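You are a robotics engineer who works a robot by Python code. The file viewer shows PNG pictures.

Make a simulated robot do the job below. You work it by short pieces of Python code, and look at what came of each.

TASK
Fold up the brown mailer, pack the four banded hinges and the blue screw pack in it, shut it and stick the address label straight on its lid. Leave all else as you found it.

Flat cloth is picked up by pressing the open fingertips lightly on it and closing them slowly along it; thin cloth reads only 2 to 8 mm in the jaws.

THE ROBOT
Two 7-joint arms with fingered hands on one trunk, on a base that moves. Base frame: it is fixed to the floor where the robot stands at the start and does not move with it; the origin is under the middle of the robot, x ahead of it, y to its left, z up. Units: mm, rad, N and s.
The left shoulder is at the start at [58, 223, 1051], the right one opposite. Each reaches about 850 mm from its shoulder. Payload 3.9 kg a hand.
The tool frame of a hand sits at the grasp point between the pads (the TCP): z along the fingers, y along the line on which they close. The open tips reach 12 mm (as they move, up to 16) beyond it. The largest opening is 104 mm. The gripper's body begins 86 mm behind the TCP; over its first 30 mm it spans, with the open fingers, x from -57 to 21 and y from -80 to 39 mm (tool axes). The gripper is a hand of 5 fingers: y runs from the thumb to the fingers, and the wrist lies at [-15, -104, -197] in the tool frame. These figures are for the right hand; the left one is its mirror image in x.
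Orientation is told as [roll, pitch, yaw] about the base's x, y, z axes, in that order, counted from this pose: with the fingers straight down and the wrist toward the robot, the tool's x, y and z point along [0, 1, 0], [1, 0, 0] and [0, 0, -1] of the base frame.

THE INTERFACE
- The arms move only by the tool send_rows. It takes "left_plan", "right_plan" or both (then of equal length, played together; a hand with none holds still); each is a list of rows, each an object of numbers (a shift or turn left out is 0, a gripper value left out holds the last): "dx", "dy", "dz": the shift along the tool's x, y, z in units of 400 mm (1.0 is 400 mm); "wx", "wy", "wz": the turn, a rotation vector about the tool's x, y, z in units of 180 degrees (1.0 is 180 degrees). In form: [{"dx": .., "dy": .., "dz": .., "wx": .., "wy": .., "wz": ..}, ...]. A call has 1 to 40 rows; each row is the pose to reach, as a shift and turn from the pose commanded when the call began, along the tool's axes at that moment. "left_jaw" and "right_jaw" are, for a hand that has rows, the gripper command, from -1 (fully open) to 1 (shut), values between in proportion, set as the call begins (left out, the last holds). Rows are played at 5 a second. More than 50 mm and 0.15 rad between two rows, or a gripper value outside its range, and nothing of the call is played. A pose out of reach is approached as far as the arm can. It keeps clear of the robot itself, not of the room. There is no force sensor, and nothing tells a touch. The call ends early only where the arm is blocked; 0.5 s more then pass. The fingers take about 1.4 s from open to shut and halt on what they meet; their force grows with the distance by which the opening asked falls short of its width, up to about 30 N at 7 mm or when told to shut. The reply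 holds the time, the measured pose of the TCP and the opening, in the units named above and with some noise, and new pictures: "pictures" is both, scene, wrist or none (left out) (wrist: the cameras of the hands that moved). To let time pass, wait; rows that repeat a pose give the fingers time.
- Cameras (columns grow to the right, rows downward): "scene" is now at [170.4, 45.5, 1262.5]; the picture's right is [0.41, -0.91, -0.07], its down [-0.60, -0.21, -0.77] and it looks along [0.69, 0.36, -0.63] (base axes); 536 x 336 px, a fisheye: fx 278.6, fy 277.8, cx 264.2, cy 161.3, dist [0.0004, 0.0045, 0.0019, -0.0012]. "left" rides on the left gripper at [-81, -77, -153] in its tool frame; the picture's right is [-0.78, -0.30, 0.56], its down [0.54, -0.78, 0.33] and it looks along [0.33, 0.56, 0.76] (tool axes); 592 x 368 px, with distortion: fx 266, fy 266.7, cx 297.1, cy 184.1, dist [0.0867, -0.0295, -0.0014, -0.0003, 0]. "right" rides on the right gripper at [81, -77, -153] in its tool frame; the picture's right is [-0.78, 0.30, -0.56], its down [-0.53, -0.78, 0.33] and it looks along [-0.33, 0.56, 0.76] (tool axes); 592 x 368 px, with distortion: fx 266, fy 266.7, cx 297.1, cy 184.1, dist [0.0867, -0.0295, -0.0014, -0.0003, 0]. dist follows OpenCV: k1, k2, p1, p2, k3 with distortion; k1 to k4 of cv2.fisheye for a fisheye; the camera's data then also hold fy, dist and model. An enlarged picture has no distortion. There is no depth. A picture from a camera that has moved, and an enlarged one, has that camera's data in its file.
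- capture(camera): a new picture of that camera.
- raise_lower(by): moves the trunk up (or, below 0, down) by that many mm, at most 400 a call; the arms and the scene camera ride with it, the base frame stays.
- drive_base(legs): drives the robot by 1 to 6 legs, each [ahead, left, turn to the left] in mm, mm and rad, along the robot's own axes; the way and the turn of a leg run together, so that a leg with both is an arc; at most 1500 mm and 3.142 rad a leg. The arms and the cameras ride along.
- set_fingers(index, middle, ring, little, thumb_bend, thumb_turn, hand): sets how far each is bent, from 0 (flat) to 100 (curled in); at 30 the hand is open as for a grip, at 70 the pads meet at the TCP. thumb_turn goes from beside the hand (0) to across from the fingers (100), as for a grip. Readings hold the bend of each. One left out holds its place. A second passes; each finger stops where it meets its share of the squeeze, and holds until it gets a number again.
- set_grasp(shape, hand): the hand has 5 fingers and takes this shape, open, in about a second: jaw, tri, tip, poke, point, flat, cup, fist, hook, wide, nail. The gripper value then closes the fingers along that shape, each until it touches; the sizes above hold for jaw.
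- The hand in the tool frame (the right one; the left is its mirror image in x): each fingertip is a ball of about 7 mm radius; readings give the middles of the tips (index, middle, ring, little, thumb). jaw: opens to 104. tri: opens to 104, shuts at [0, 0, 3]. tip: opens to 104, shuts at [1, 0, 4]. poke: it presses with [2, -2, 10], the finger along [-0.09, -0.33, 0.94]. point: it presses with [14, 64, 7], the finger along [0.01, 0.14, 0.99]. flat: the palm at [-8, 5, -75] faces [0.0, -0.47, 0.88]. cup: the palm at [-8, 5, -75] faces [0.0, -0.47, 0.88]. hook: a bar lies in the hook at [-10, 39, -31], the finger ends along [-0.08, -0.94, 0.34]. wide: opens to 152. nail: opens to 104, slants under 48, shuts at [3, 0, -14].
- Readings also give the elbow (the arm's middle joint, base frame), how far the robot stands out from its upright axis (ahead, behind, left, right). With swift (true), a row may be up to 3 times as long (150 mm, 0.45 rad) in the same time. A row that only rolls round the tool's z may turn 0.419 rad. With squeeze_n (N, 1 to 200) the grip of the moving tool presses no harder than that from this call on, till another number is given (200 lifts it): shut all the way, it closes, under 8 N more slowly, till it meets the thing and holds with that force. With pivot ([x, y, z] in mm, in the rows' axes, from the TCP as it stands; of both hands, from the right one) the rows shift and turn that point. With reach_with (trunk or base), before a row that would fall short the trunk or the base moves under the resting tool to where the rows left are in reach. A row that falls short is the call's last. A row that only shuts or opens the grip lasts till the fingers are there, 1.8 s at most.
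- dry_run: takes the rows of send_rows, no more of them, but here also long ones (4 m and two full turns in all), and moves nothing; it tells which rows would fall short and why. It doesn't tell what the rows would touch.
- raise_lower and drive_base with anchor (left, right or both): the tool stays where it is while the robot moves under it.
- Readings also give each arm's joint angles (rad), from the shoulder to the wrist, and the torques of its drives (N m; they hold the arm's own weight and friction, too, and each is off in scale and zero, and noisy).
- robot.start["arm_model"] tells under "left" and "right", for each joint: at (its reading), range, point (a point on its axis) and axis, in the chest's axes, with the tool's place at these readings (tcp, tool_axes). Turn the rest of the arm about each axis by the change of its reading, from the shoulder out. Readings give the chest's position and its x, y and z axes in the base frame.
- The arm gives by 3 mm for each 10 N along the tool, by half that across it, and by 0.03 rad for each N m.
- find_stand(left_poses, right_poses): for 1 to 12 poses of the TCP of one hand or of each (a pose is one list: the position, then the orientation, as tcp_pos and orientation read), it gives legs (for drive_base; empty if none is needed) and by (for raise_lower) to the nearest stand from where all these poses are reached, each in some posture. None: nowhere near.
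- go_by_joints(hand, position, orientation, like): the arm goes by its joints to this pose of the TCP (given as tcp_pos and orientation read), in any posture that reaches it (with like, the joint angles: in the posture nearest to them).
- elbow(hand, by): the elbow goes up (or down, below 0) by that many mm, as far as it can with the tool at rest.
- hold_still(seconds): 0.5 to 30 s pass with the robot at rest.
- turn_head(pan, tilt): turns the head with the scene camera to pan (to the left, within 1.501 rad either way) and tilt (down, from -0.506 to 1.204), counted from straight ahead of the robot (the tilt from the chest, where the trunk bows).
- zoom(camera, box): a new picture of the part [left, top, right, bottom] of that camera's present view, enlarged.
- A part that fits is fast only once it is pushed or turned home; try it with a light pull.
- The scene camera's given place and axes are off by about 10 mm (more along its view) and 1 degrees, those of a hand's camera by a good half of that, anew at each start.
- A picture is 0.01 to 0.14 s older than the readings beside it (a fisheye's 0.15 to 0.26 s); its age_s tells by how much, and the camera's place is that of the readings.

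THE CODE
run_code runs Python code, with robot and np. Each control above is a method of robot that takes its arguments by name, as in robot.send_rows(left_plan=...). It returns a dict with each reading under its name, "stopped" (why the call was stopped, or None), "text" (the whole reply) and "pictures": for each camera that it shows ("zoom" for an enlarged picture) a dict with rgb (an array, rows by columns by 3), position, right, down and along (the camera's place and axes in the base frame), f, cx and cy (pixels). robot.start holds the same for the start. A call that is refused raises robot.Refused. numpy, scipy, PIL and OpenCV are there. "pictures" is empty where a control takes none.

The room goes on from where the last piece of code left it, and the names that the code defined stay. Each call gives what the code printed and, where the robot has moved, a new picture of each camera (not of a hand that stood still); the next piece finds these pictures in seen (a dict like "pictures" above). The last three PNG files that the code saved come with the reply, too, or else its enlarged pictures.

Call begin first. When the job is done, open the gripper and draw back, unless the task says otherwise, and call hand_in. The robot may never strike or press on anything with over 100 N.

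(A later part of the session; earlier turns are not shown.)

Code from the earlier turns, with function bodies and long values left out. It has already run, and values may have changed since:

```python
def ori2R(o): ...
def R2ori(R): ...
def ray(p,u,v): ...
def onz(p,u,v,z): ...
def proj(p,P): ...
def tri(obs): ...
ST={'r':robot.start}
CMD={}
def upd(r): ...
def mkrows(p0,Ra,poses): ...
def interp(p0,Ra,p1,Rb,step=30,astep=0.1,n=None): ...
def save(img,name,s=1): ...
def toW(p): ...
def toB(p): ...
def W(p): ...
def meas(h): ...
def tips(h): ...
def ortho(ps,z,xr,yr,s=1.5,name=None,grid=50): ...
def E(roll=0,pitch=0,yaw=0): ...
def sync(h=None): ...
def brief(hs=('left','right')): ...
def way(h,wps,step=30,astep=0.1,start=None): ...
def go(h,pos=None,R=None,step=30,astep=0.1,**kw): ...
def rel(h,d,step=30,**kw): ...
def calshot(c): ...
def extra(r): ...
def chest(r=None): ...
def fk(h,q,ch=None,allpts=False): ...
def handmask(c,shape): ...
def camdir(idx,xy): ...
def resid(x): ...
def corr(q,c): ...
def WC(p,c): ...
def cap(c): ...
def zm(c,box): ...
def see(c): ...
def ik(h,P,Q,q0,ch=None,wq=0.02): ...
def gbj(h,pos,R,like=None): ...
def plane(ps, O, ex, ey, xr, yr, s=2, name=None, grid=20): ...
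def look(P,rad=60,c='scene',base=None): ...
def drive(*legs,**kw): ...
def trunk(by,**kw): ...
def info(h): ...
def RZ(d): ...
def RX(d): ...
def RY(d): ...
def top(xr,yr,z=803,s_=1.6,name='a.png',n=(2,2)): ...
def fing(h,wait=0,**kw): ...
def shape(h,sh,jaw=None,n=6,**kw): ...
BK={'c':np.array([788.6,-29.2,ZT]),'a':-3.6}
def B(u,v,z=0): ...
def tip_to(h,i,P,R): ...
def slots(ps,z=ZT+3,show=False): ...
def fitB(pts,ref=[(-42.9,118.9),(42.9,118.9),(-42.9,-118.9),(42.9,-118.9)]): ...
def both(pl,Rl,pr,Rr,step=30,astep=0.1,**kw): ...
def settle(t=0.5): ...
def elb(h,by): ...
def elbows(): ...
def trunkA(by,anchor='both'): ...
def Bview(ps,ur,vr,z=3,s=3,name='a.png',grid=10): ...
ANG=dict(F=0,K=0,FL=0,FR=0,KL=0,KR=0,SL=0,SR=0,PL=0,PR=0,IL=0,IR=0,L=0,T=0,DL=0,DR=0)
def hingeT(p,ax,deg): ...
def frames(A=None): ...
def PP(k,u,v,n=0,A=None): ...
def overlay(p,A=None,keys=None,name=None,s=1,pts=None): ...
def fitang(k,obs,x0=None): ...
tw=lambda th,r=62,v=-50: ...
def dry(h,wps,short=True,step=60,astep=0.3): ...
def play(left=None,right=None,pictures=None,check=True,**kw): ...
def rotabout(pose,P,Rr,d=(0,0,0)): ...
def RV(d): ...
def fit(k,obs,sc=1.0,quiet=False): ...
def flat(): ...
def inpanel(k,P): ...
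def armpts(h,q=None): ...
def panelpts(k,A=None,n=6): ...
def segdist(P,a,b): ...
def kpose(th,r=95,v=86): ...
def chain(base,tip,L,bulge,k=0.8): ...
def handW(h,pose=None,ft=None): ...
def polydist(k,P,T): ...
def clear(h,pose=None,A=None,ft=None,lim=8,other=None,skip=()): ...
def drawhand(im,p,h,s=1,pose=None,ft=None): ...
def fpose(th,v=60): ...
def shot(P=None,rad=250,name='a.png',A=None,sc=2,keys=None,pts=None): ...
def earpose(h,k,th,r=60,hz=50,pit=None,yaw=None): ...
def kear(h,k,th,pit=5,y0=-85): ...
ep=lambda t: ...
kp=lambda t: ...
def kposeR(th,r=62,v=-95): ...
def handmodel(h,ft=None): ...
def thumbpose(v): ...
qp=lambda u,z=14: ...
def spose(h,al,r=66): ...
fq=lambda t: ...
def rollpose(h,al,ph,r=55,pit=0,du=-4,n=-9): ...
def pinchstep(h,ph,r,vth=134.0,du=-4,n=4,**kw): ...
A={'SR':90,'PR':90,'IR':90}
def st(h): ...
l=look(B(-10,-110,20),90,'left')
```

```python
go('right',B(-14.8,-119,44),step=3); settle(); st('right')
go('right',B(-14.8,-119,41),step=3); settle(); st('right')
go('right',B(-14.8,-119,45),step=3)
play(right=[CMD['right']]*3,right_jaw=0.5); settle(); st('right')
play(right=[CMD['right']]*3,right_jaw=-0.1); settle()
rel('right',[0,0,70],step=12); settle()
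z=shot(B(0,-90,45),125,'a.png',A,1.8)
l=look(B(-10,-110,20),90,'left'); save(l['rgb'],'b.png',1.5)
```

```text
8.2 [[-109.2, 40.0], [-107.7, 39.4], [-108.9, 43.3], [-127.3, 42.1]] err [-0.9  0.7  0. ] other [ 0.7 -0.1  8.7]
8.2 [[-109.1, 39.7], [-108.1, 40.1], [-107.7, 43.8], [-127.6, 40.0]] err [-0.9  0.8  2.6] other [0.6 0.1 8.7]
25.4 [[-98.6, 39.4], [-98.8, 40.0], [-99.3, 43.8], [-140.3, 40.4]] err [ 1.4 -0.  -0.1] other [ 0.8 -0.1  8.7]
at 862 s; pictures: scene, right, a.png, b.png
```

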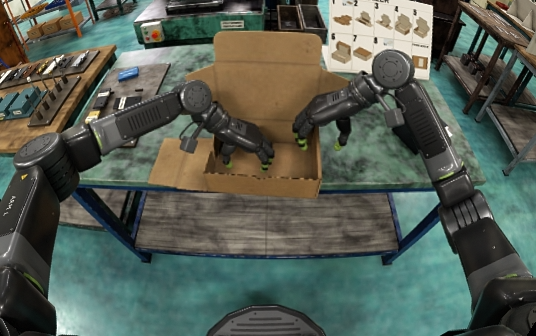

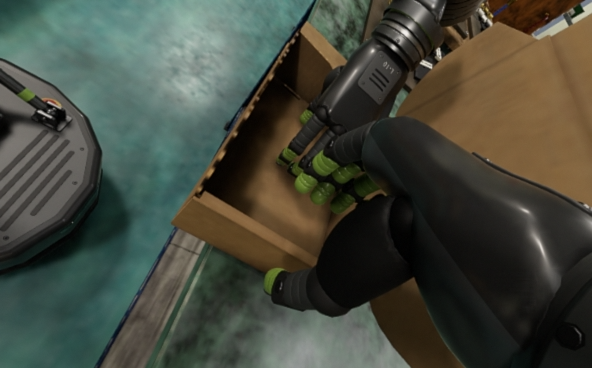

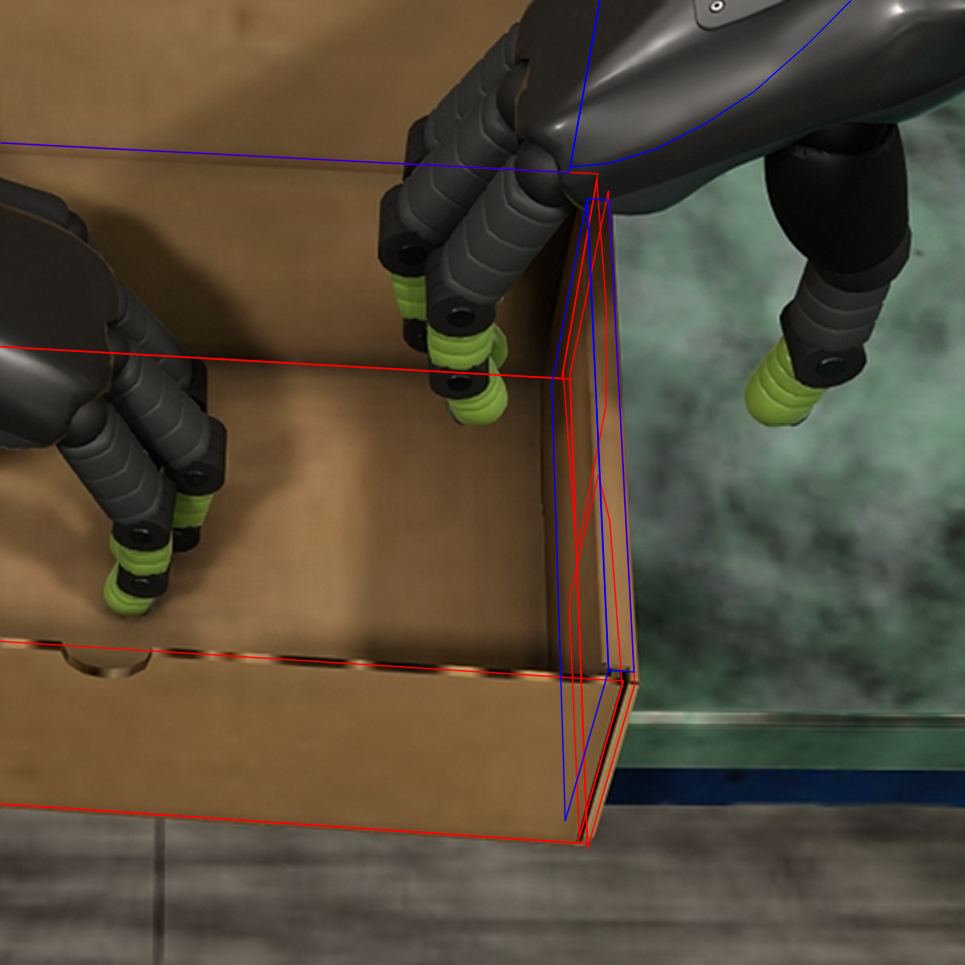

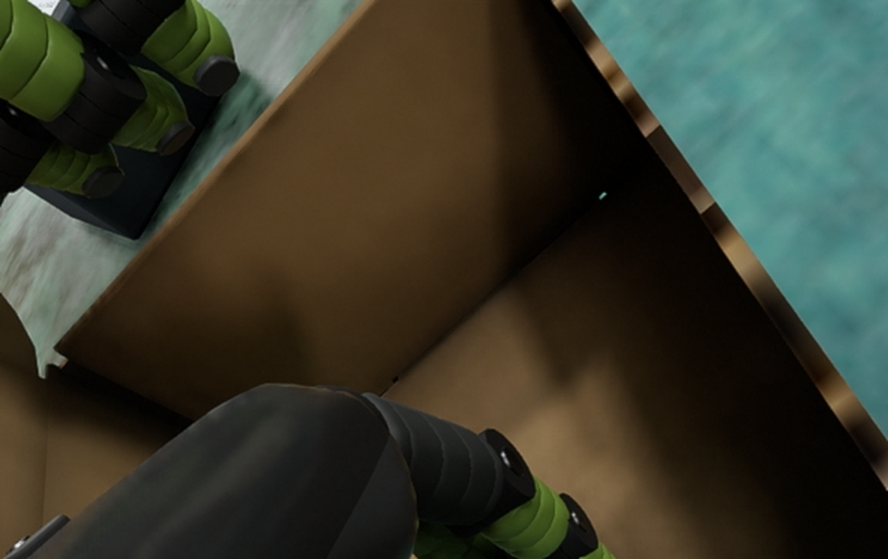

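```python
ANG.update(SR=90,PR=90,IR=90)
play(right=way('right',[B(-20,-200,190)],step=20))
play(left=way('left',[CMD['left'][0]+[0,0,25],CMD['left'][0]+[0,0,125],([400,250,960],E(0,0,-55))],step=20))
shape('left','point',n=2); fing('left',1.5,index=0); play(right=[CMD['right']]*3,right_jaw=-0.3); print(ST['r']['left_joint angles'],ST['r']['right_joint angles'])
z=shot(B(0,30,40),250,'a.png',None,2.2)
zz=look(B(0,122,40),90,'left'); zz['sc']=1.5; overlay(zz,None,['F','FL','KL','K','B'],'b.png',1.5)
```

```text
left point [29.0, 100.0, 100.0, 100.0, 98.0, 87.0] [[-14.0, 63.0, -0.2], [9.3, -6.5, -57.0], [25.3, -10.2, -63.4], [36.6, -9.9, -67.3], [-18.0, 30.6, -26.6]] 0.1
left [0.0, 100.0, 100.0, 100.0, 98.0, 87.0] [[-12.4, 98.2, -26.8], [9.3, -6.5, -57.0], [25.3, -10.2, -63.4], [36.6, -9.9, -67.3], [-18.0, 30.6, -26.6]]
[1.566, 1.21, -1.504, 1.868, 1.775, -0.976, -0.372] [0.979, 0.682, -0.464, 1.67, 1.56, -1.756, -0.728]
at 876 s; pictures: scene, right, left, a.png, b.png
```

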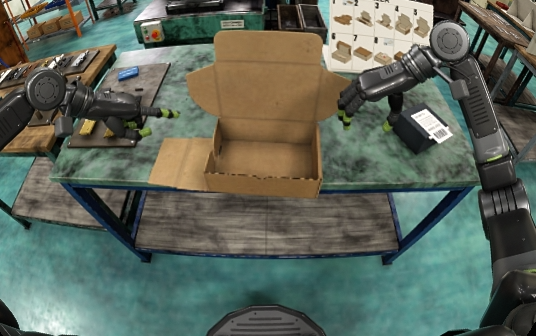

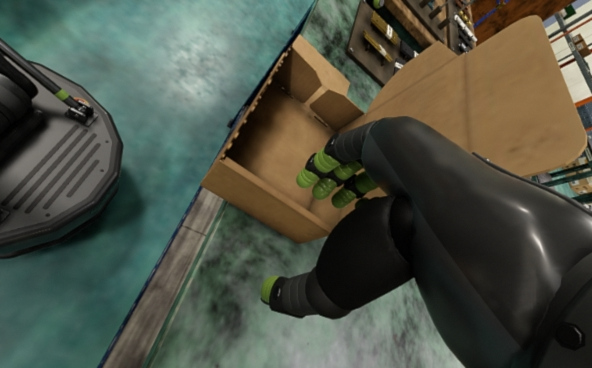

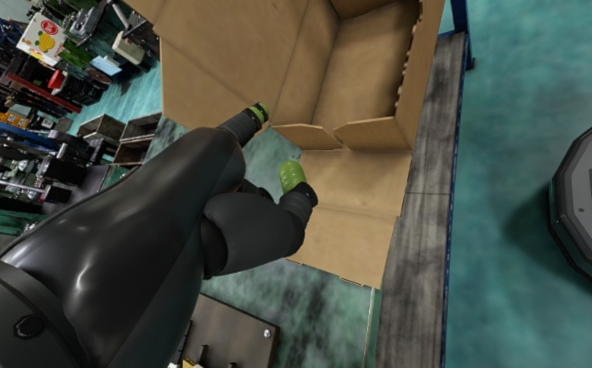

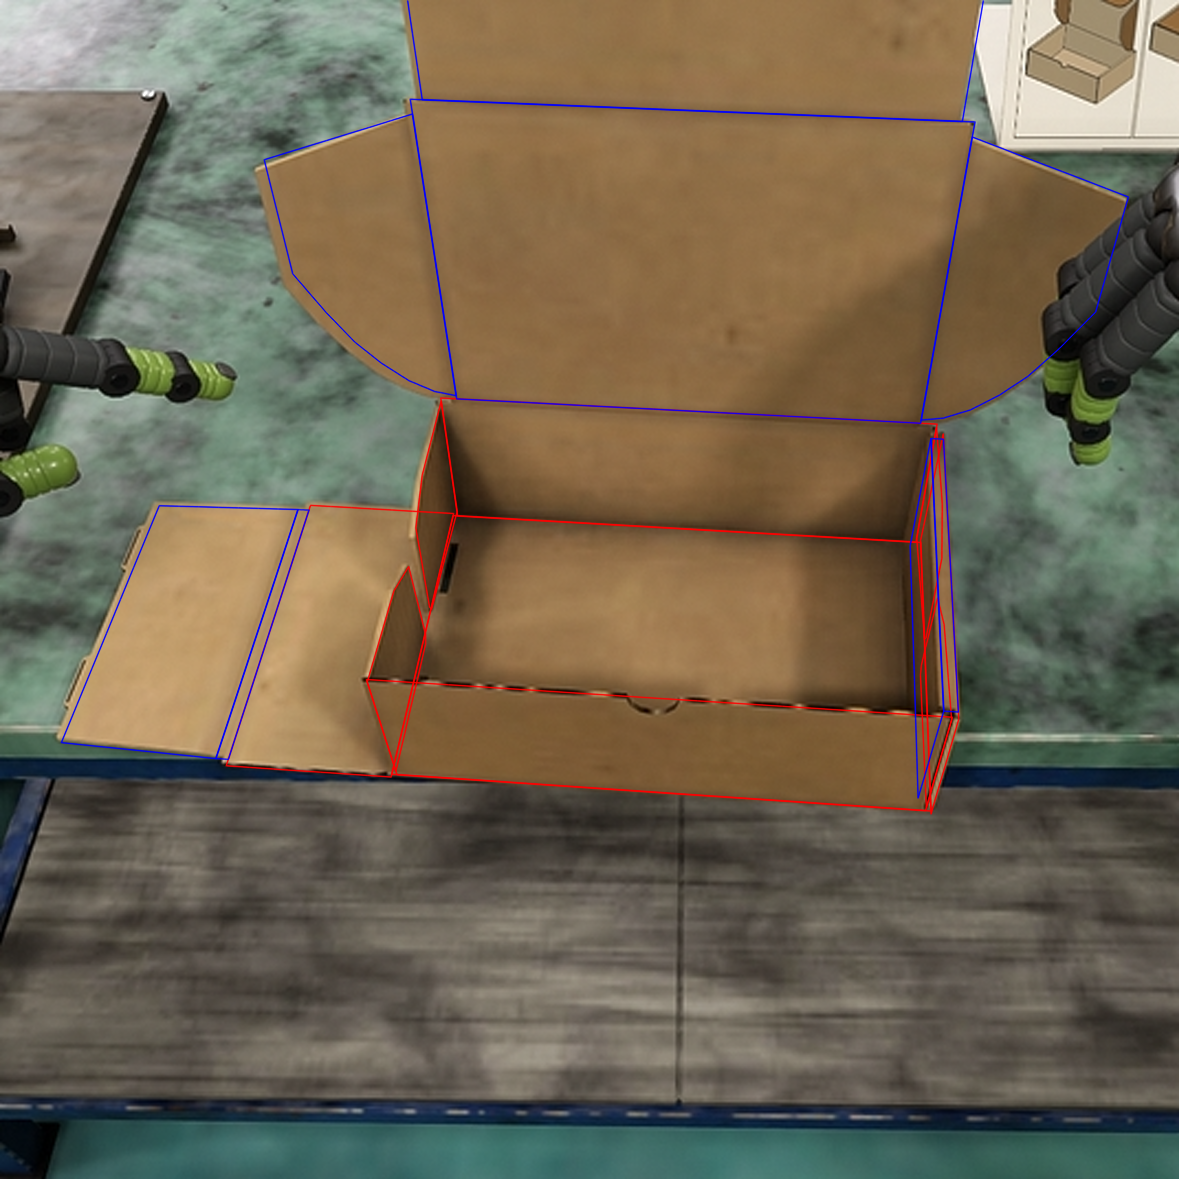

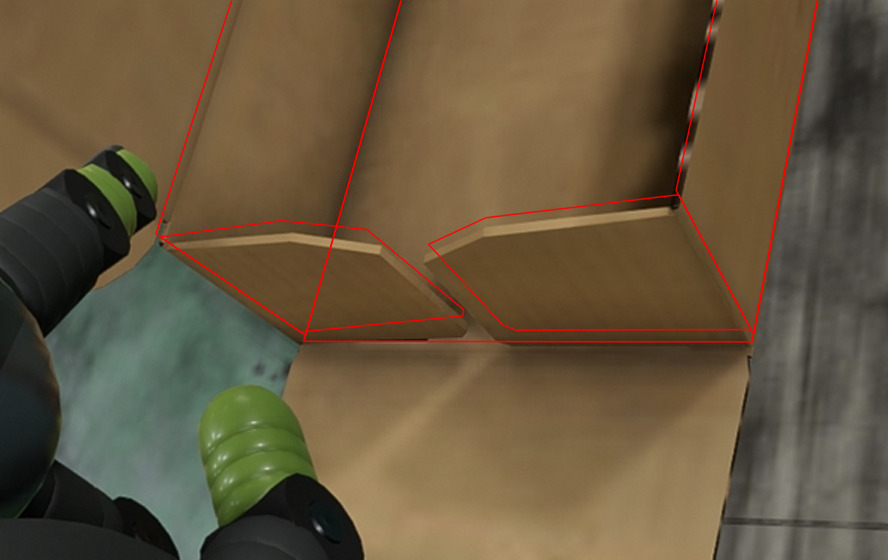

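```python
fit(['x','y','a','F','K','L','DL'],[(z,449,568,'B',43,119,1.5),(z,365,680,'F',-159,122.5),(z,950,715,'F',-159,-122.5),(z,155,503,'IL',76,285.5,1.5),(z,58,738,'IL',-76,285.5,1.5),(z,256,169,'DL',287,182.5),(z,1128,198,'DR',287,-182.5),(z,440,400,'K',159,122.5),(z,933,425,'K',159,-122.5),(z,405,100,'L',317.5,114.5),(z,972,121,'L',317.5,-114.5)])
Rrh=E(0,-1,90+BK['a']); ph=B(-8,0,6.5)
play(right=way('right',[(ph+[0,-40,140],Rrh),ph+[0,0,140],ph+[0,0,14]],step=25)); go('right',ph,step=4); settle(); info('right')
def spose(h,al,r=66):
    s=1 if h=='left' else -1; k='SL' if s>0 else 'SR'
    R=E(0,np.interp(al,[0,30,90],[-35,-33,-15]),-s*np.interp(al,[0,45,90],[22,28,50])+BK['a'])
    return (tip_to(h,0,PP(k,np.interp(al,[0,10,35,90],[-71,-70,-62,-40]),s*(125+r),-9.3,{k:al}),R),R)
for al in (-13,-6,0,8,20,45,70,90): print(al,clear('left',spose('left',al),{'SL':max(al,0)},lim=5))
p0=spose('left',-13); wps=[(p0[0]+[-10,0,130],p0[1]),p0[0]+[-35,0,45],p0[0]+[-35,0,0],p0]
print([clear('left',w,lim=5) for w in way('left',wps,30)])
print(dry('left',wps+[spose('left',a) for a in (20,45,70,92)],step=20,astep=0.1))
```

```text
{'x': 447.5, 'y': -16.5, 'a': -5.3, 'F': 89.1, 'K': 85.2, 'L': 1.6, 'DL': 5.4} res [ 0.1 -0.4 -0.3 -0.4  0.1  0.3  0.6 -0.1  0.3  0.7  0.3  0.1 -1.  -0.3 -1.2 -0.2  0.7 -0.   0.6  0.1  0.   0.6]
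right cmd [439.5 -15.7 806. ] err [0.1 0.2 7.2] tipz [ 9.7 10.3 14.1 26.3 10.1] tq [9.77, -0.18, 1.42, 1.27, -0.45, 0.16, -0.19]
-13 [('table', 'index3', 3)]
-6 [('SL', 'index2', 0), ('SL', 'index3', 0), ('PL', 'index2', 4), ('PL', 'index3', 4), ('table', 'index3', 3)]
0 [('SL', 'index2', -6), ('SL', 'index3', -6), ('PL', 'index2', -1), ('PL', 'index3', -1), ('IL', 'index2', 4), ('IL', 'index3', 4), ('table', 'index3', 3)]
8 [('SL', 'index2', -6), ('SL', 'index3', -6), ('PL', 'index2', -2), ('PL', 'index3', -2), ('IL', 'index2', 3), ('IL', 'index3', 3), ('table', 'index3', 2)]
20 [('SL', 'index2', -5), ('SL', 'index3', -5), ('PL', 'index2', -3), ('PL', 'index3', -3), ('IL', 'index2', 1), ('IL', 'index3', 1)]
45 [('SL', 'index2', -1), ('SL', 'index3', -1), ('PL', 'index2', -1), ('PL', 'index3', -1), ('IL', 'index2', 0), ('IL', 'index3', 2)]
70 [('SL', 'index2', 4), ('SL', 'index3', 1), ('PL', 'index2', 4), ('PL', 'index3', 4)]
90 [('FL', 'index3', 3), ('SL', 'index3', 0)]
[[], [], [], [], [], [], [], [], [], [], [], [], [], [], [('table', 'index3', 3)]]
[29] every row is in reach
at 882 s; pictures: scene, right
```

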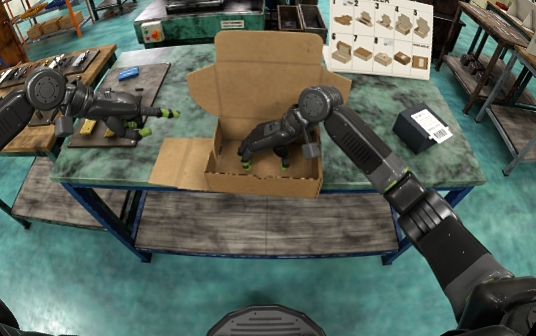

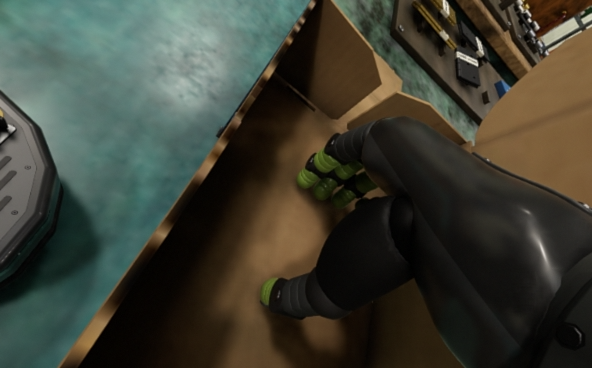

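```python
def spose(h,al,r=66):
    s=1 if h=='left' else -1; k='SL' if s>0 else 'SR'
    R=E(0,np.interp(al,[0,30,90],[-35,-33,-15]),-s*np.interp(al,[0,45,90],[22,28,50])+BK['a'])
    return (tip_to(h,0,PP(k,np.interp(al,[0,12,35,90],[-73,-72,-60,-35]),s*(125+r),-9.3,{k:al}),R),R)
p0=spose('left',-13); wps=[(p0[0]+[-10,0,130],p0[1]),p0[0]+[-35,0,45],p0[0]+[-35,0,0]]
play(left=way('left',wps,step=20)); go('left',*p0,step=6); settle(); info('left'); print(ST['r']['left_joint angles'])
play(left=[spose('left',a) for a in range(-10,51,4)]); settle(); info('left'); info('right')
z=shot(B(0,130,40),170,'a.png',{'SL':50},1.5,pts=tips('left')[:1])
```

```text
left cmd [340.  217.6 698.8] err [ 0.1 -0.2 -1.1] tipz [-23.5 -58.8 -55.7 -52.4 -62.5] tq [3.6, 12.92, 5.28, 3.41, -0.5, -1.03, 0.05]
[0.086, 1.021, -0.925, 1.789, -1.55, -0.361, 2.37]
left cmd [356.8 216.3 777.1] err [-0.   0.7 -0.8] tipz [53.2 24.6 28.6 32.1 14.5] tq [5.13, 10.8, 7.28, 2.99, -0.57, -0.09, 0.07]
right cmd [439.5 -15.7 806. ] err [ 1.1 -0.8  7.8] tipz [10.4 11.  14.8 26.7 11. ] tq [9.19, -0.83, 1.7, 2.33, 0.05, 0.53, -0.17]
at 893 s; pictures: scene, left, a.png
```

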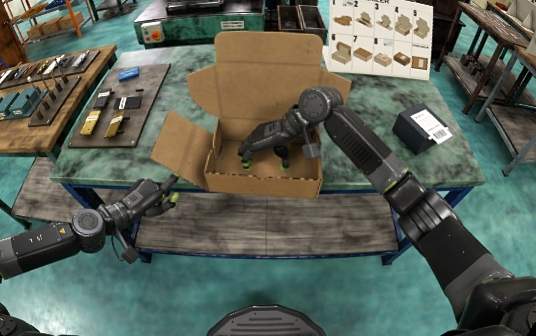

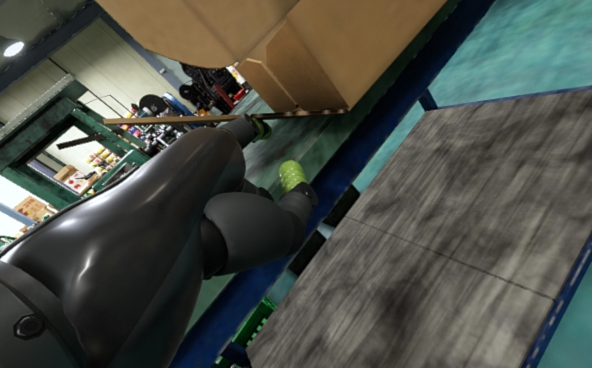

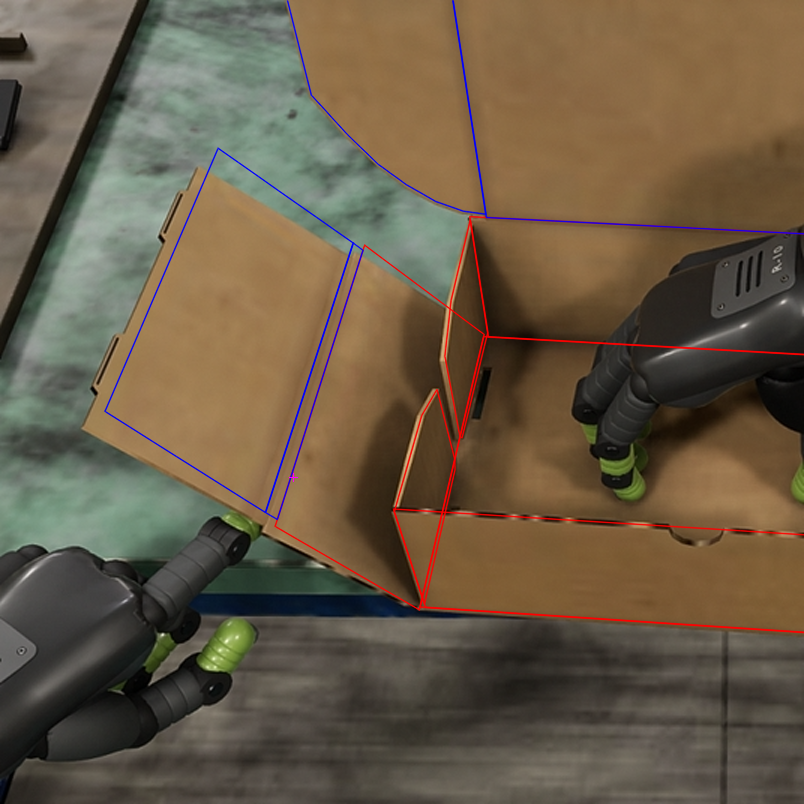

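```python
play(left=[spose('left',a) for a in range(53,93,3)]); settle(1.5); info('left'); info('right'); print(ST['r']['left_fingertips'][0],ST['r']['left_joint angles'])
z=shot(B(0,100,70),150,'a.png',{'SL':90},1.8,pts=tips('left')[:1])
```

```text
left cmd [381.2 197.4 808.3] err [0.5 0.1 0.8] tipz [59.5 62.7 67.7 71.5 43.6] tq [7.54, -3.5, 6.5, 1.39, -0.16, 0.28, -0.08]
right cmd [439.5 -15.7 806. ] err [-0.3 -1.5  9.9] tipz [12.5 12.7 16.8 28.8 13.4] tq [9.72, -2.28, 1.14, 1.63, -0.06, 0.81, -0.21]
[-13.1, 96.5, -24.9] [1.691, 1.084, -2.306, 1.873, -0.297, 0.094, 1.613]
at 898 s; pictures: scene, right, left, a.png
```

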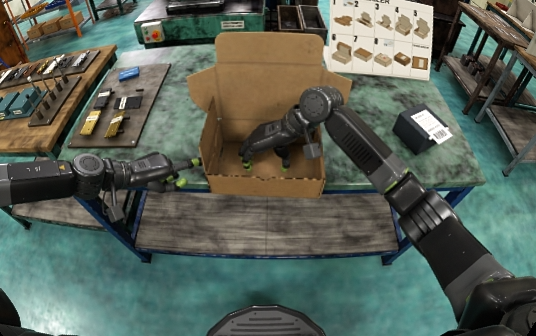

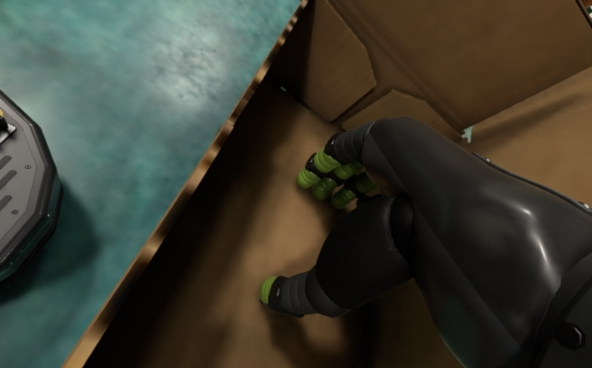

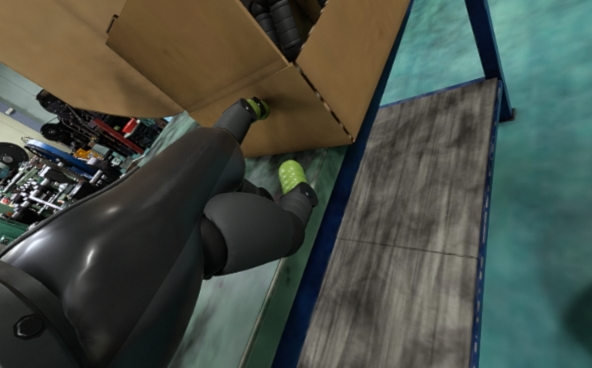

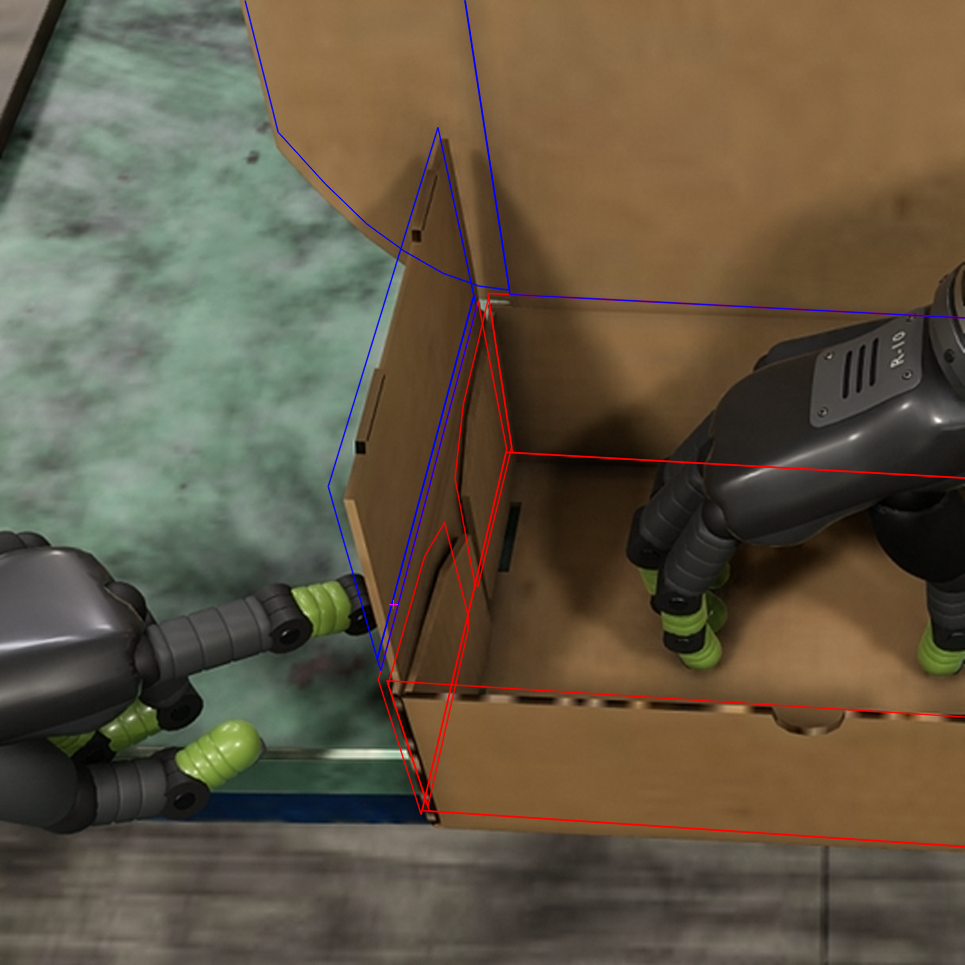

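```python
play(left=[spose('left',a) for a in range(86,44,-6)]); ANG['SL']=63
wps=[CMD['left'][0]+[-45,70,0],([330,360,900],E(0,-10,-50)),([360,350,1000],E(0,0,-55))]
print([clear('left',w,lim=8) for w in way('left',wps,30)])
play(left=way('left',wps,step=20)); print(ST['r']['left_joint angles']); elbows()
shape('left','jaw',-0.23,n=3)
rel('right',[0,0,22],step=6); go('right',B(-8,-45,30),step=12); settle()
z=shot(B(0,50,60),230,'a.png',None,2)
```

```text
[[], [], [], [], [], [], [], [], [], [], [], []]
[-0.642, 1.763, 0.698, 1.82, -1.019, 1.014, 2.419]
elbows [  22.  533. 1207.] [ 208. -303.  950.]
left jaw [46.0, 45.0, 45.0, 45.0, 46.0, 100.0] [[-5.8, 39.3, 4.9], [11.0, 38.8, 3.7], [26.3, 40.1, 0.4], [42.0, 40.6, -12.1], [-0.3, -40.0, 3.1]] 62.8
at 912 s; pictures: scene, right, left, a.png
```

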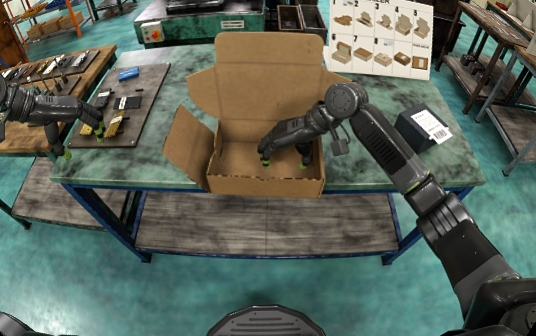

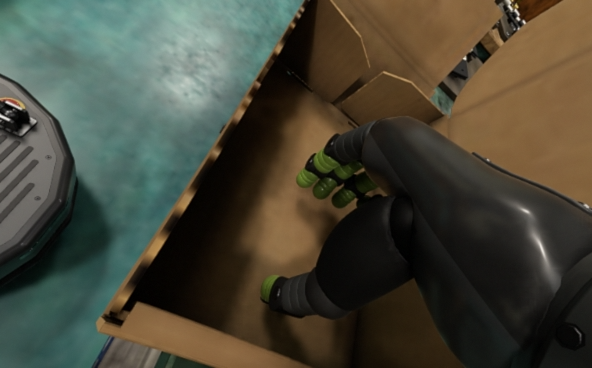

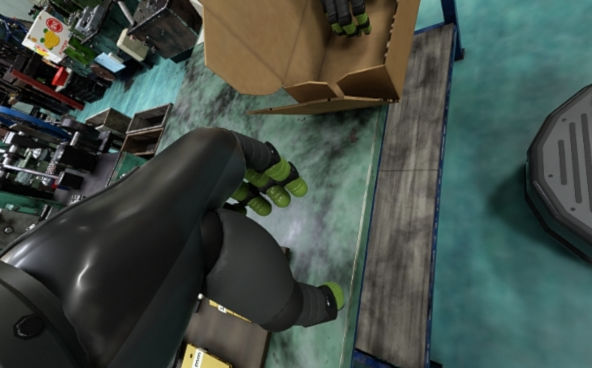

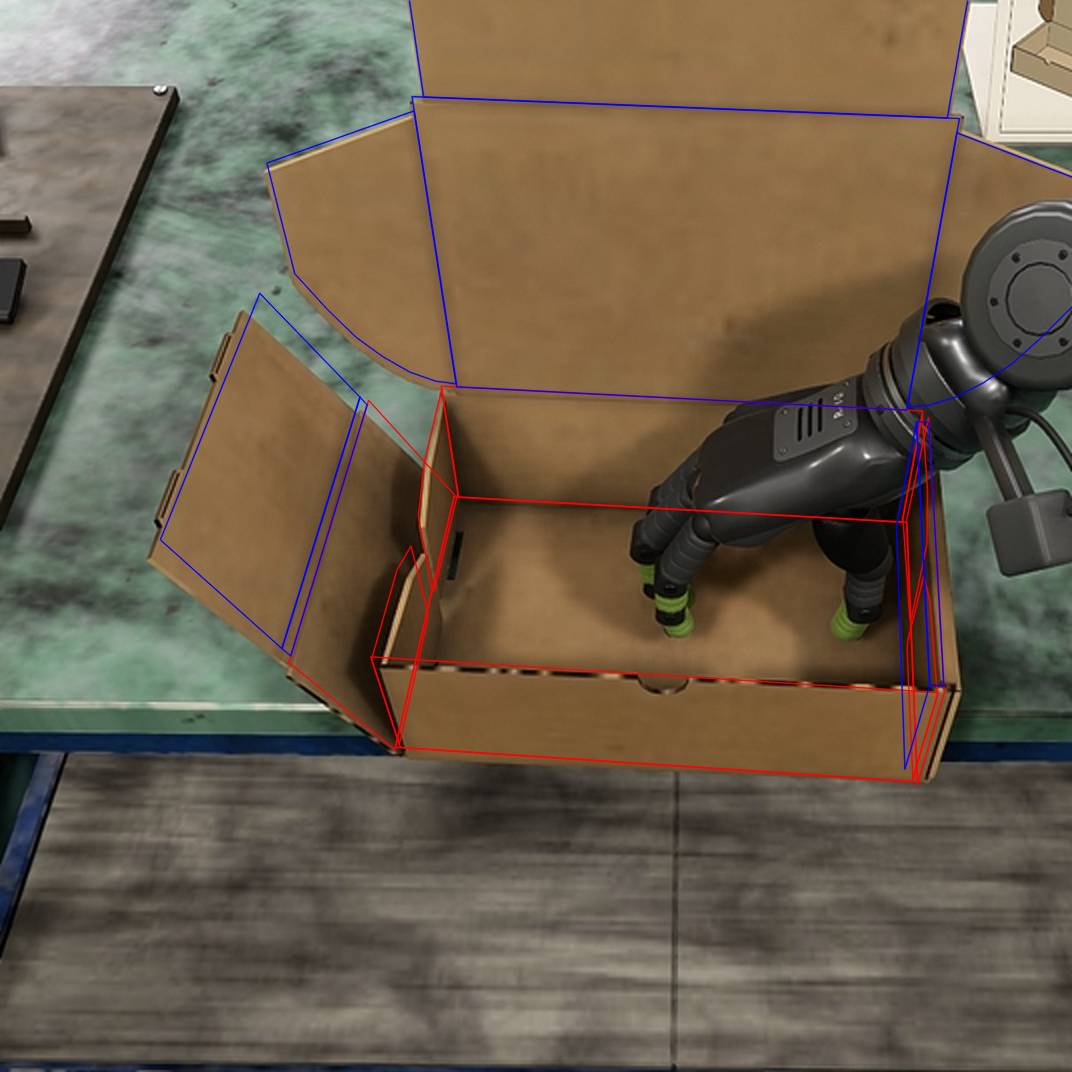

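```python
fit(['x','y','a','F','K','SL','IL'],[(z,455,555,'B',43,119,1.5),(z,380,665,'F',-159,122.5),(z,952,688,'F',-159,-122.5),(z,242,311,'IL',76,285.5),(z,149,557,'IL',-76,285.5),(z,288,674,'SL',-82.5,203.5),(z,443,394,'K',159,122.5),(z,404,757,'B',-82,124,-1),(z,930,780,'B',-82,-124,-1)])
def jpath(h,tgt,Rt,q0,wq=0.2):
    q=np.array(ST['r'][h+'_joint angles']); q2,e1,e2=ik(h,np.array(tgt,float),Rt,q0,wq=wq); print(q,q2,round(e1,1),round(e2,1))
    for t in np.linspace(0,1,9):
        qq=q+(q2-q)*t; pose=fk(h,qq); print(pose[0].round(),armpts(h,qq)[1].round(),clear(h,pose,lim=25))
    return q2
q2=jpath('left',[360,330,1040],E(0,0,-55),[0.7,0.9,-0.2,1.9,1.6,-1.7,-0.4])
```

```text
{'x': 446.4, 'y': -20.1, 'a': -3.9, 'F': 88.9, 'K': 86.8, 'SL': 58.6, 'IL': 0.7} res [ 0.3 -0.8  0.8 -0.2 -0.5  0.4 -0.  -0.8  0.   0.9  0.1  0.4 -0.6 -0.1  1.6  0.1 -1.8  0.3]
[-0.642  1.761  0.698  1.82  -1.019  1.012  2.419] [ 0.76   1.019 -0.102  1.836  1.6   -1.73  -0.43 ] 0.0 0.0
[ 360.  348. 1001.] [  23.  531. 1207.] []
[ 419.  327. 1085.] [  -1.  537. 1188.] []
[ 464.  364. 1175.] [ -16.  540. 1163.] []
[ 486.  441. 1225.] [ -22.  539. 1135.] []
[ 490.  512. 1210.] [ -17.  535. 1106.] []
[ 484.  531. 1146.] [  -2.  529. 1079.] []
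[ 465.  486. 1078.] [  23.  519. 1058.] []
[ 424.  403. 1040.] [  55.  506. 1044.] []
[ 360.  330. 1040.] [  92.  490. 1040.] []
at 912 s; pictures: none, as the robot has not moved
```

```python
r=gbj('left',[360,330,1040],E(0,0,-55),like=q2); elbows()
Rrh=E(0,-1,90+BK['a']); ph=B(-8,-45,6.5)
go('right',B(-8,-45,22),Rrh,step=8); go('right',ph,step=4); settle(); info('right')
seq=[(a,0,np.interp(a,[50,90],[-25,-15])) for a in (42,60,75,90)]+[(90,p,np.interp(p,[0,60],[-15,0])) for p in (20,40,60,80,100)]
for al,ph_,pit in seq:
    pose,A=rollpose('left',al,ph_,pit=pit); A['SL']=max(A['SL'],ANG['SL']); print(al,ph_,[c for c in clear('left',pose,A,lim=5) if c[0]!='IL'])
p0=rollpose('left',42,0,pit=-25)[0]
print([clear('left',w,lim=5) for w in way('left',[(p0[0]+[0,30,40],p0[1]),p0],30)])
print(dry('left',[(p0[0]+[0,30,40],p0[1])]+[rollpose('left',al,ph_,pit=pit)[0] for al,ph_,pit in seq]+[rollpose('left',90,p,45)[0] for p in (130,155,180)],step=15))
```

```text
left: p=[ 360.   329.9 1040.2] ori=[ -0.2  -0.1 -54.7] err=[ 0.  -0.1  0.2] aerr=[-0.1  0.1  0.3] w=62.8 bend=[46.0, 45.0, 45.0, 45.0, 46.0, 100.0]
[0.806, 1.143, -0.234, 1.85, 1.695, -1.602, -0.424]
elbows [  73.  513. 1066.] [ 201. -342.  952.]
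right cmd [435.4 -64.5 806. ] err [-0.2  1.2  8.2] tipz [10.8 10.6 15.1 27.  10.8] tq [8.67, 1.64, 1.24, 0.89, -0.89, 0.08, -0.3]
42 0 []
60 0 []
75 0 []
90 0 []
90 20 []
90 40 []
90 60 []
90 80 []
90 100 []
[[], [], [], [], [], [], [], [], [], [], []]
[40] every row is in reach
at 921 s; pictures: scene, right, left
```

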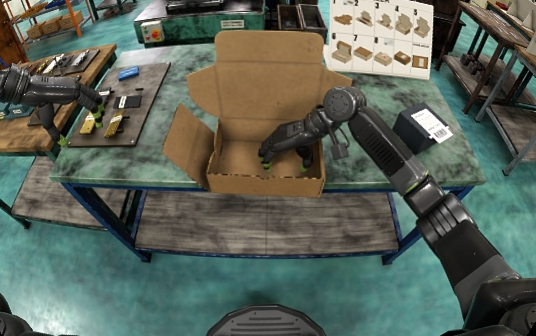

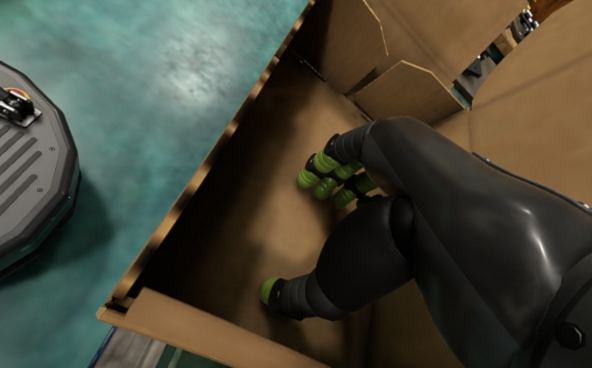

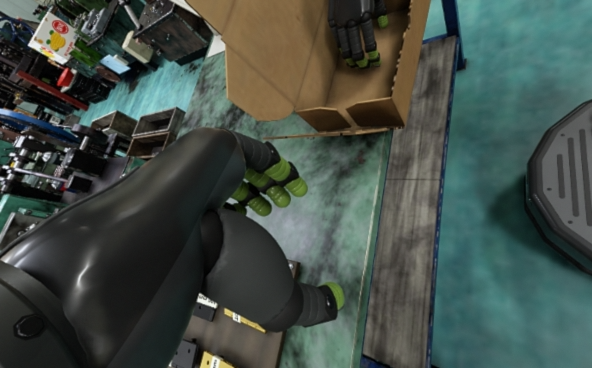

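```python
elb('left',-50)
play(left=way('left',[(p0[0]+[0,30,40],p0[1]),p0],step=20)); elbows(); print(ST['r']['left_joint angles'])
path=[rollpose('left',a,0,pit=np.interp(a,[50,90],[-25,-15]))[0] for a in range(45,91,3)]+[rollpose('left',90,p,pit=np.interp(p,[0,60],[-15,0]))[0] for p in range(5,71,5)]
play(left=path); settle(); info('left'); info('right'); print(ST['r']['left_joint angles'])
A=rollpose('left',90,70)[1]
z=shot(B(0,80,70),150,'a.png',A,1.8,pts=tips('left'))
```

```text
left elbow [ 109.991  468.732 1015.4  ] [0.744, 0.901, 0.012, 1.848, 1.513, -1.857, -0.419] [] None
elbows [178. 390. 982.] [ 195. -335.  949.]
[0.855, 0.586, -0.325, 0.983, 1.745, -1.78, -1.515]
left cmd [439.   92.4 915.4] err [-1.2 -0.8  1.7] tipz [113.3 114.  117.9 130.2 114.3] tq [10.8, 0.13, 5.0, 2.79, 0.86, 0.47, 0.0]
right cmd [435.4 -64.5 806. ] err [ 0.7 -0.8  8.9] tipz [11.6 11.4 15.9 27.8 12.1] tq [8.94, 1.51, 1.62, 0.64, -1.1, 0.57, -0.49]
[0.981, 0.405, -0.614, 1.454, 1.391, -1.674, -0.908]
at 933 s; pictures: scene, left, a.png
```

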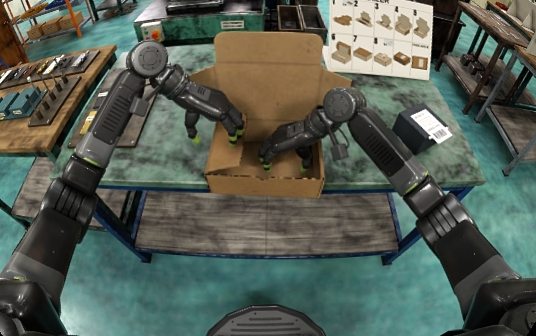

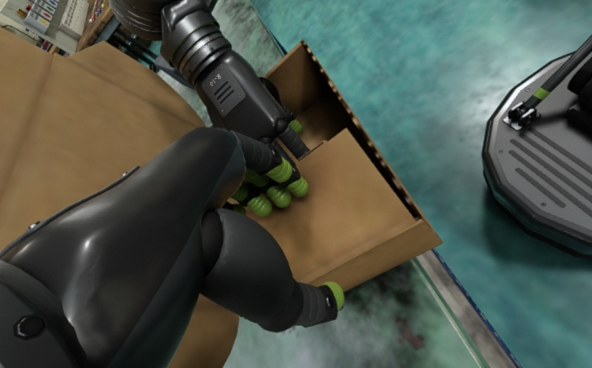

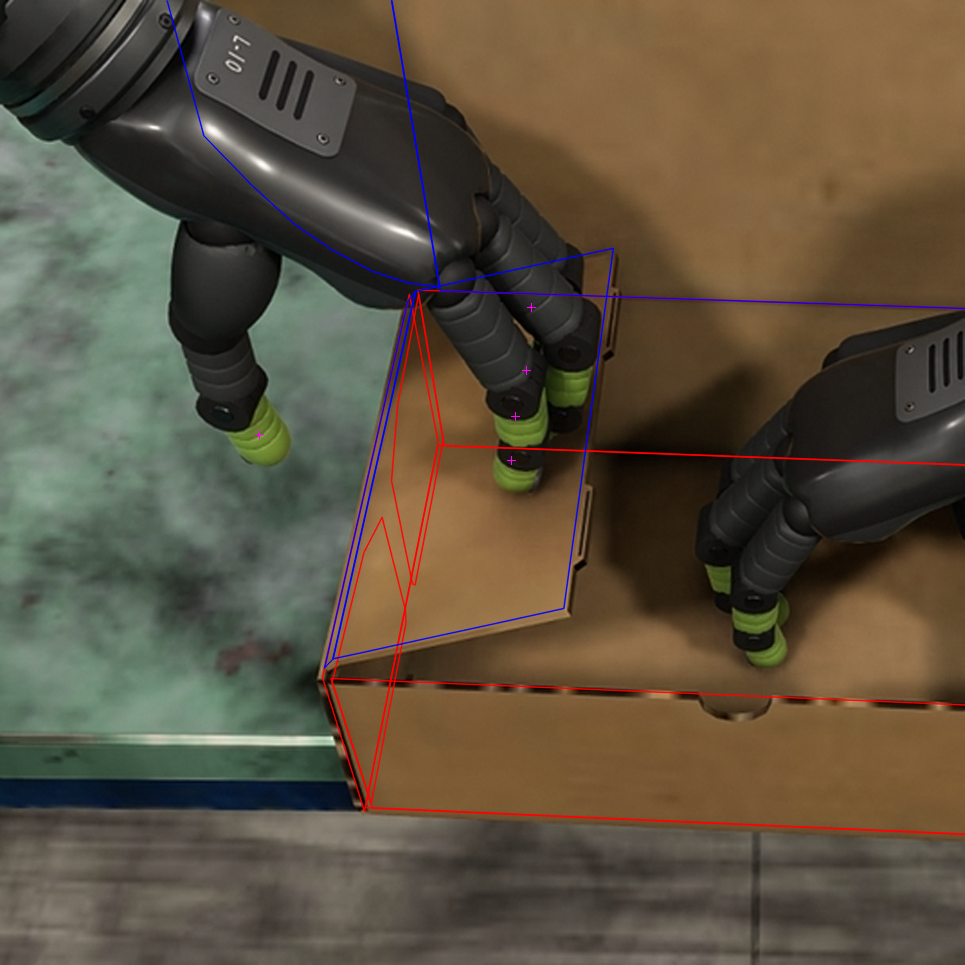

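```python
play(left=[rollpose('left',90,p)[0] for p in range(73,113,3)]); settle(); st('left')
A=rollpose('left',90,112)[1]
z=shot(B(0,80,60),130,'a.png',A,1.5,pts=tips('left'))
if abs((meas('left')[0]-CMD['left'][0])[2])<4:
    for ph_,r in [(118,55),(128,54),(138,52),(147,51),(155,50),(161,49)]: A=pinchstep('left',ph_,r,squeeze_n=30)
    settle(); st('left')
    z=shot(B(0,90,45),115,'b.png',A,1.5,pts=tips('left'))
    l=look(B(-10,110,20),90,'right'); overlay(l,A,['SL','PL','IL','B','F'],'c.png',1.5)
```

```text
64.0 [[63.3, 69.5], [63.8, 68.7], [63.7, 73.0], [143.7, 69.9]] err [-0.8 -0.2 -0.4] other [ 0.6 -0.6  8.6]
118 op 51.6 w 39.9 [[84.1, 66.2], [79.0, 66.7], [78.7, 69.8], [130.9, 68.1]] err [0.5 5.5 1.9]
128 op 47.2 w 46.3 [[72.4, 55.2], [70.6, 54.5], [71.1, 59.7], [133.0, 56.2]] err [-0.7 -0.8  0.6]
138 op 40.8 w 37.6 [[81.9, 48.2], [80.3, 49.7], [84.8, 51.3], [131.4, 49.8]] err [0.8 0.5 1. ]
147 op 34.8 w 34.8 [[83.3, 43.7], [83.4, 43.8], [85.4, 47.7], [132.8, 45.2]] err [ 1.8 -1.2  2.2]
155 op 28.8 w 26.2 [[94.4, 39.5], [94.7, 40.1], [92.5, 42.8], [132.0, 41.0]] err [0.7 1.5 1.1]
161 op 24.1 w 23.7 [[96.7, 36.8], [96.2, 36.9], [94.3, 41.1], [132.5, 38.7]] err [0.  0.7 0.7]
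24.1 [[95.3, 36.2], [94.5, 37.0], [93.0, 40.4], [132.6, 38.0]] err [ 0.4 -0.8  0.1] other [ 1.7 -2.8  8.5]
at 946 s; pictures: scene, left, a.png, b.png, c.png
```

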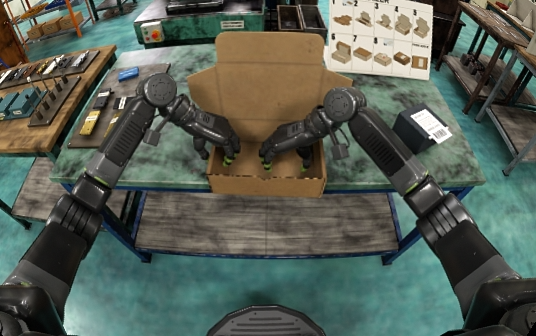

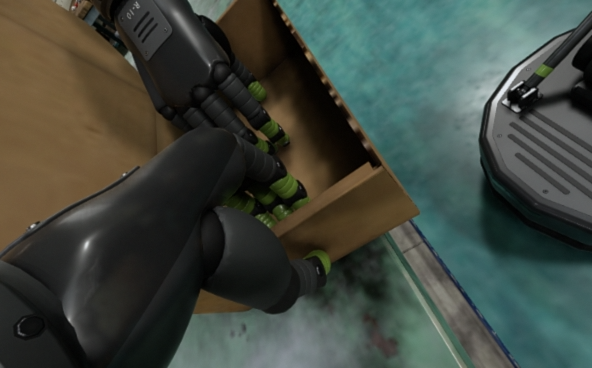

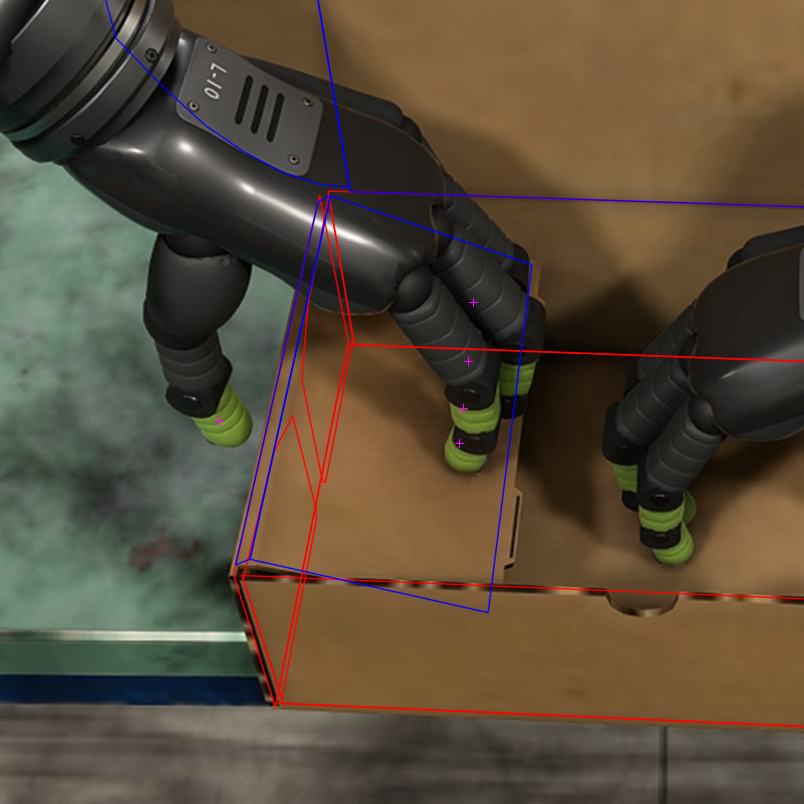

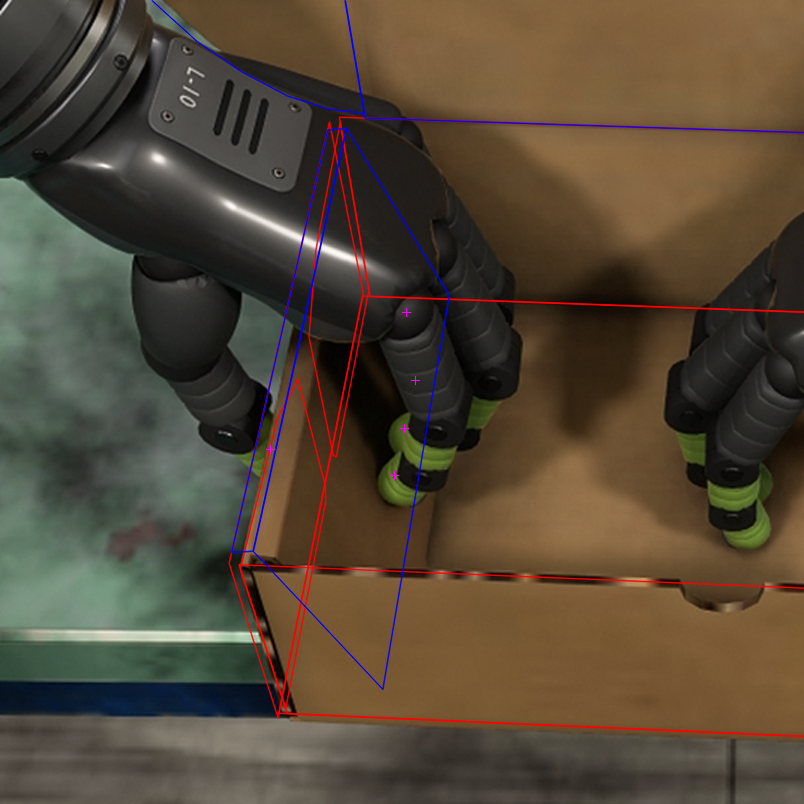

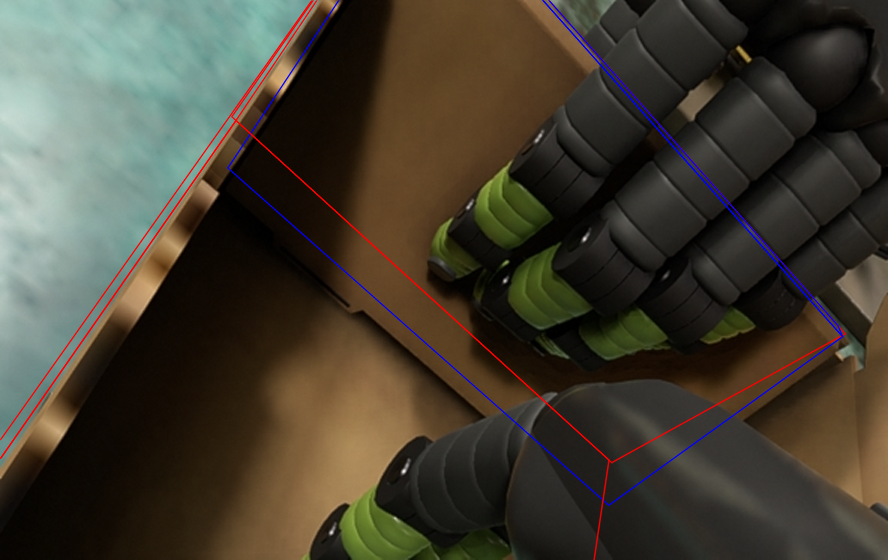

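```python
print(brief()); st('left'); st('right')
print(BK, ANG)
p=cap('scene')
save(p['rgb'],'s.png',2)
import inspect
```

```text
left: p=[439.8  94.1 841. ] ori=[ -0.1   0.1 -94.1] err=[ 0.4 -0.8  0.1] aerr=[ 0.1  0.1 -0.2] w=24.1 bend=[61.0, 61.0, 60.0, 65.0, 61.0, 100.0]
right: p=[437.1 -67.2 814.5] ori=[-0.3 -0.5 86.1] err=[ 1.7 -2.8  8.5] aerr=[-0.5 -0.3 -0.1] w=66.7 bend=[44.0, 44.0, 44.0, 44.0, 45.0, 99.0]
None
24.1 [[95.3, 36.2], [94.5, 37.0], [93.0, 40.4], [132.6, 38.0]] err [ 0.4 -0.8  0.1] other [ 1.7 -2.8  8.5]
66.7 [[-6.7, 9.5], [-6.5, 9.5], [-6.8, 13.9], [-87.8, 10.1]] err [ 1.7 -2.8  8.5] other [ 0.4 -0.8  0.1]
{'c': array([446.39 , -20.139, 799.5  ]), 'a': np.float64(-3.8838333981552617), 'p': 0.0, 'r': 0.0, 'tilt': array([[1., 0., 0.],
       [0., 1., 0.],
       [0., 0., 1.]])} {'F': np.float64(88.93415699001218), 'K': np.float64(86.76801431738498), 'FL': 90, 'FR': 90.5, 'KL': 91, 'KR': 89.5, 'SL': np.float64(58.56336025482308), 'SR': 90, 'PL': 0, 'PR': 90, 'IL': np.float64(0.7034260864157965), 'IR': 90, 'L': np.float64(1.597335021110195), 'T': 0, 'DL': np.float64(5.391207366320243), 'DR': 0}
at 946 s; pictures: s.png
```

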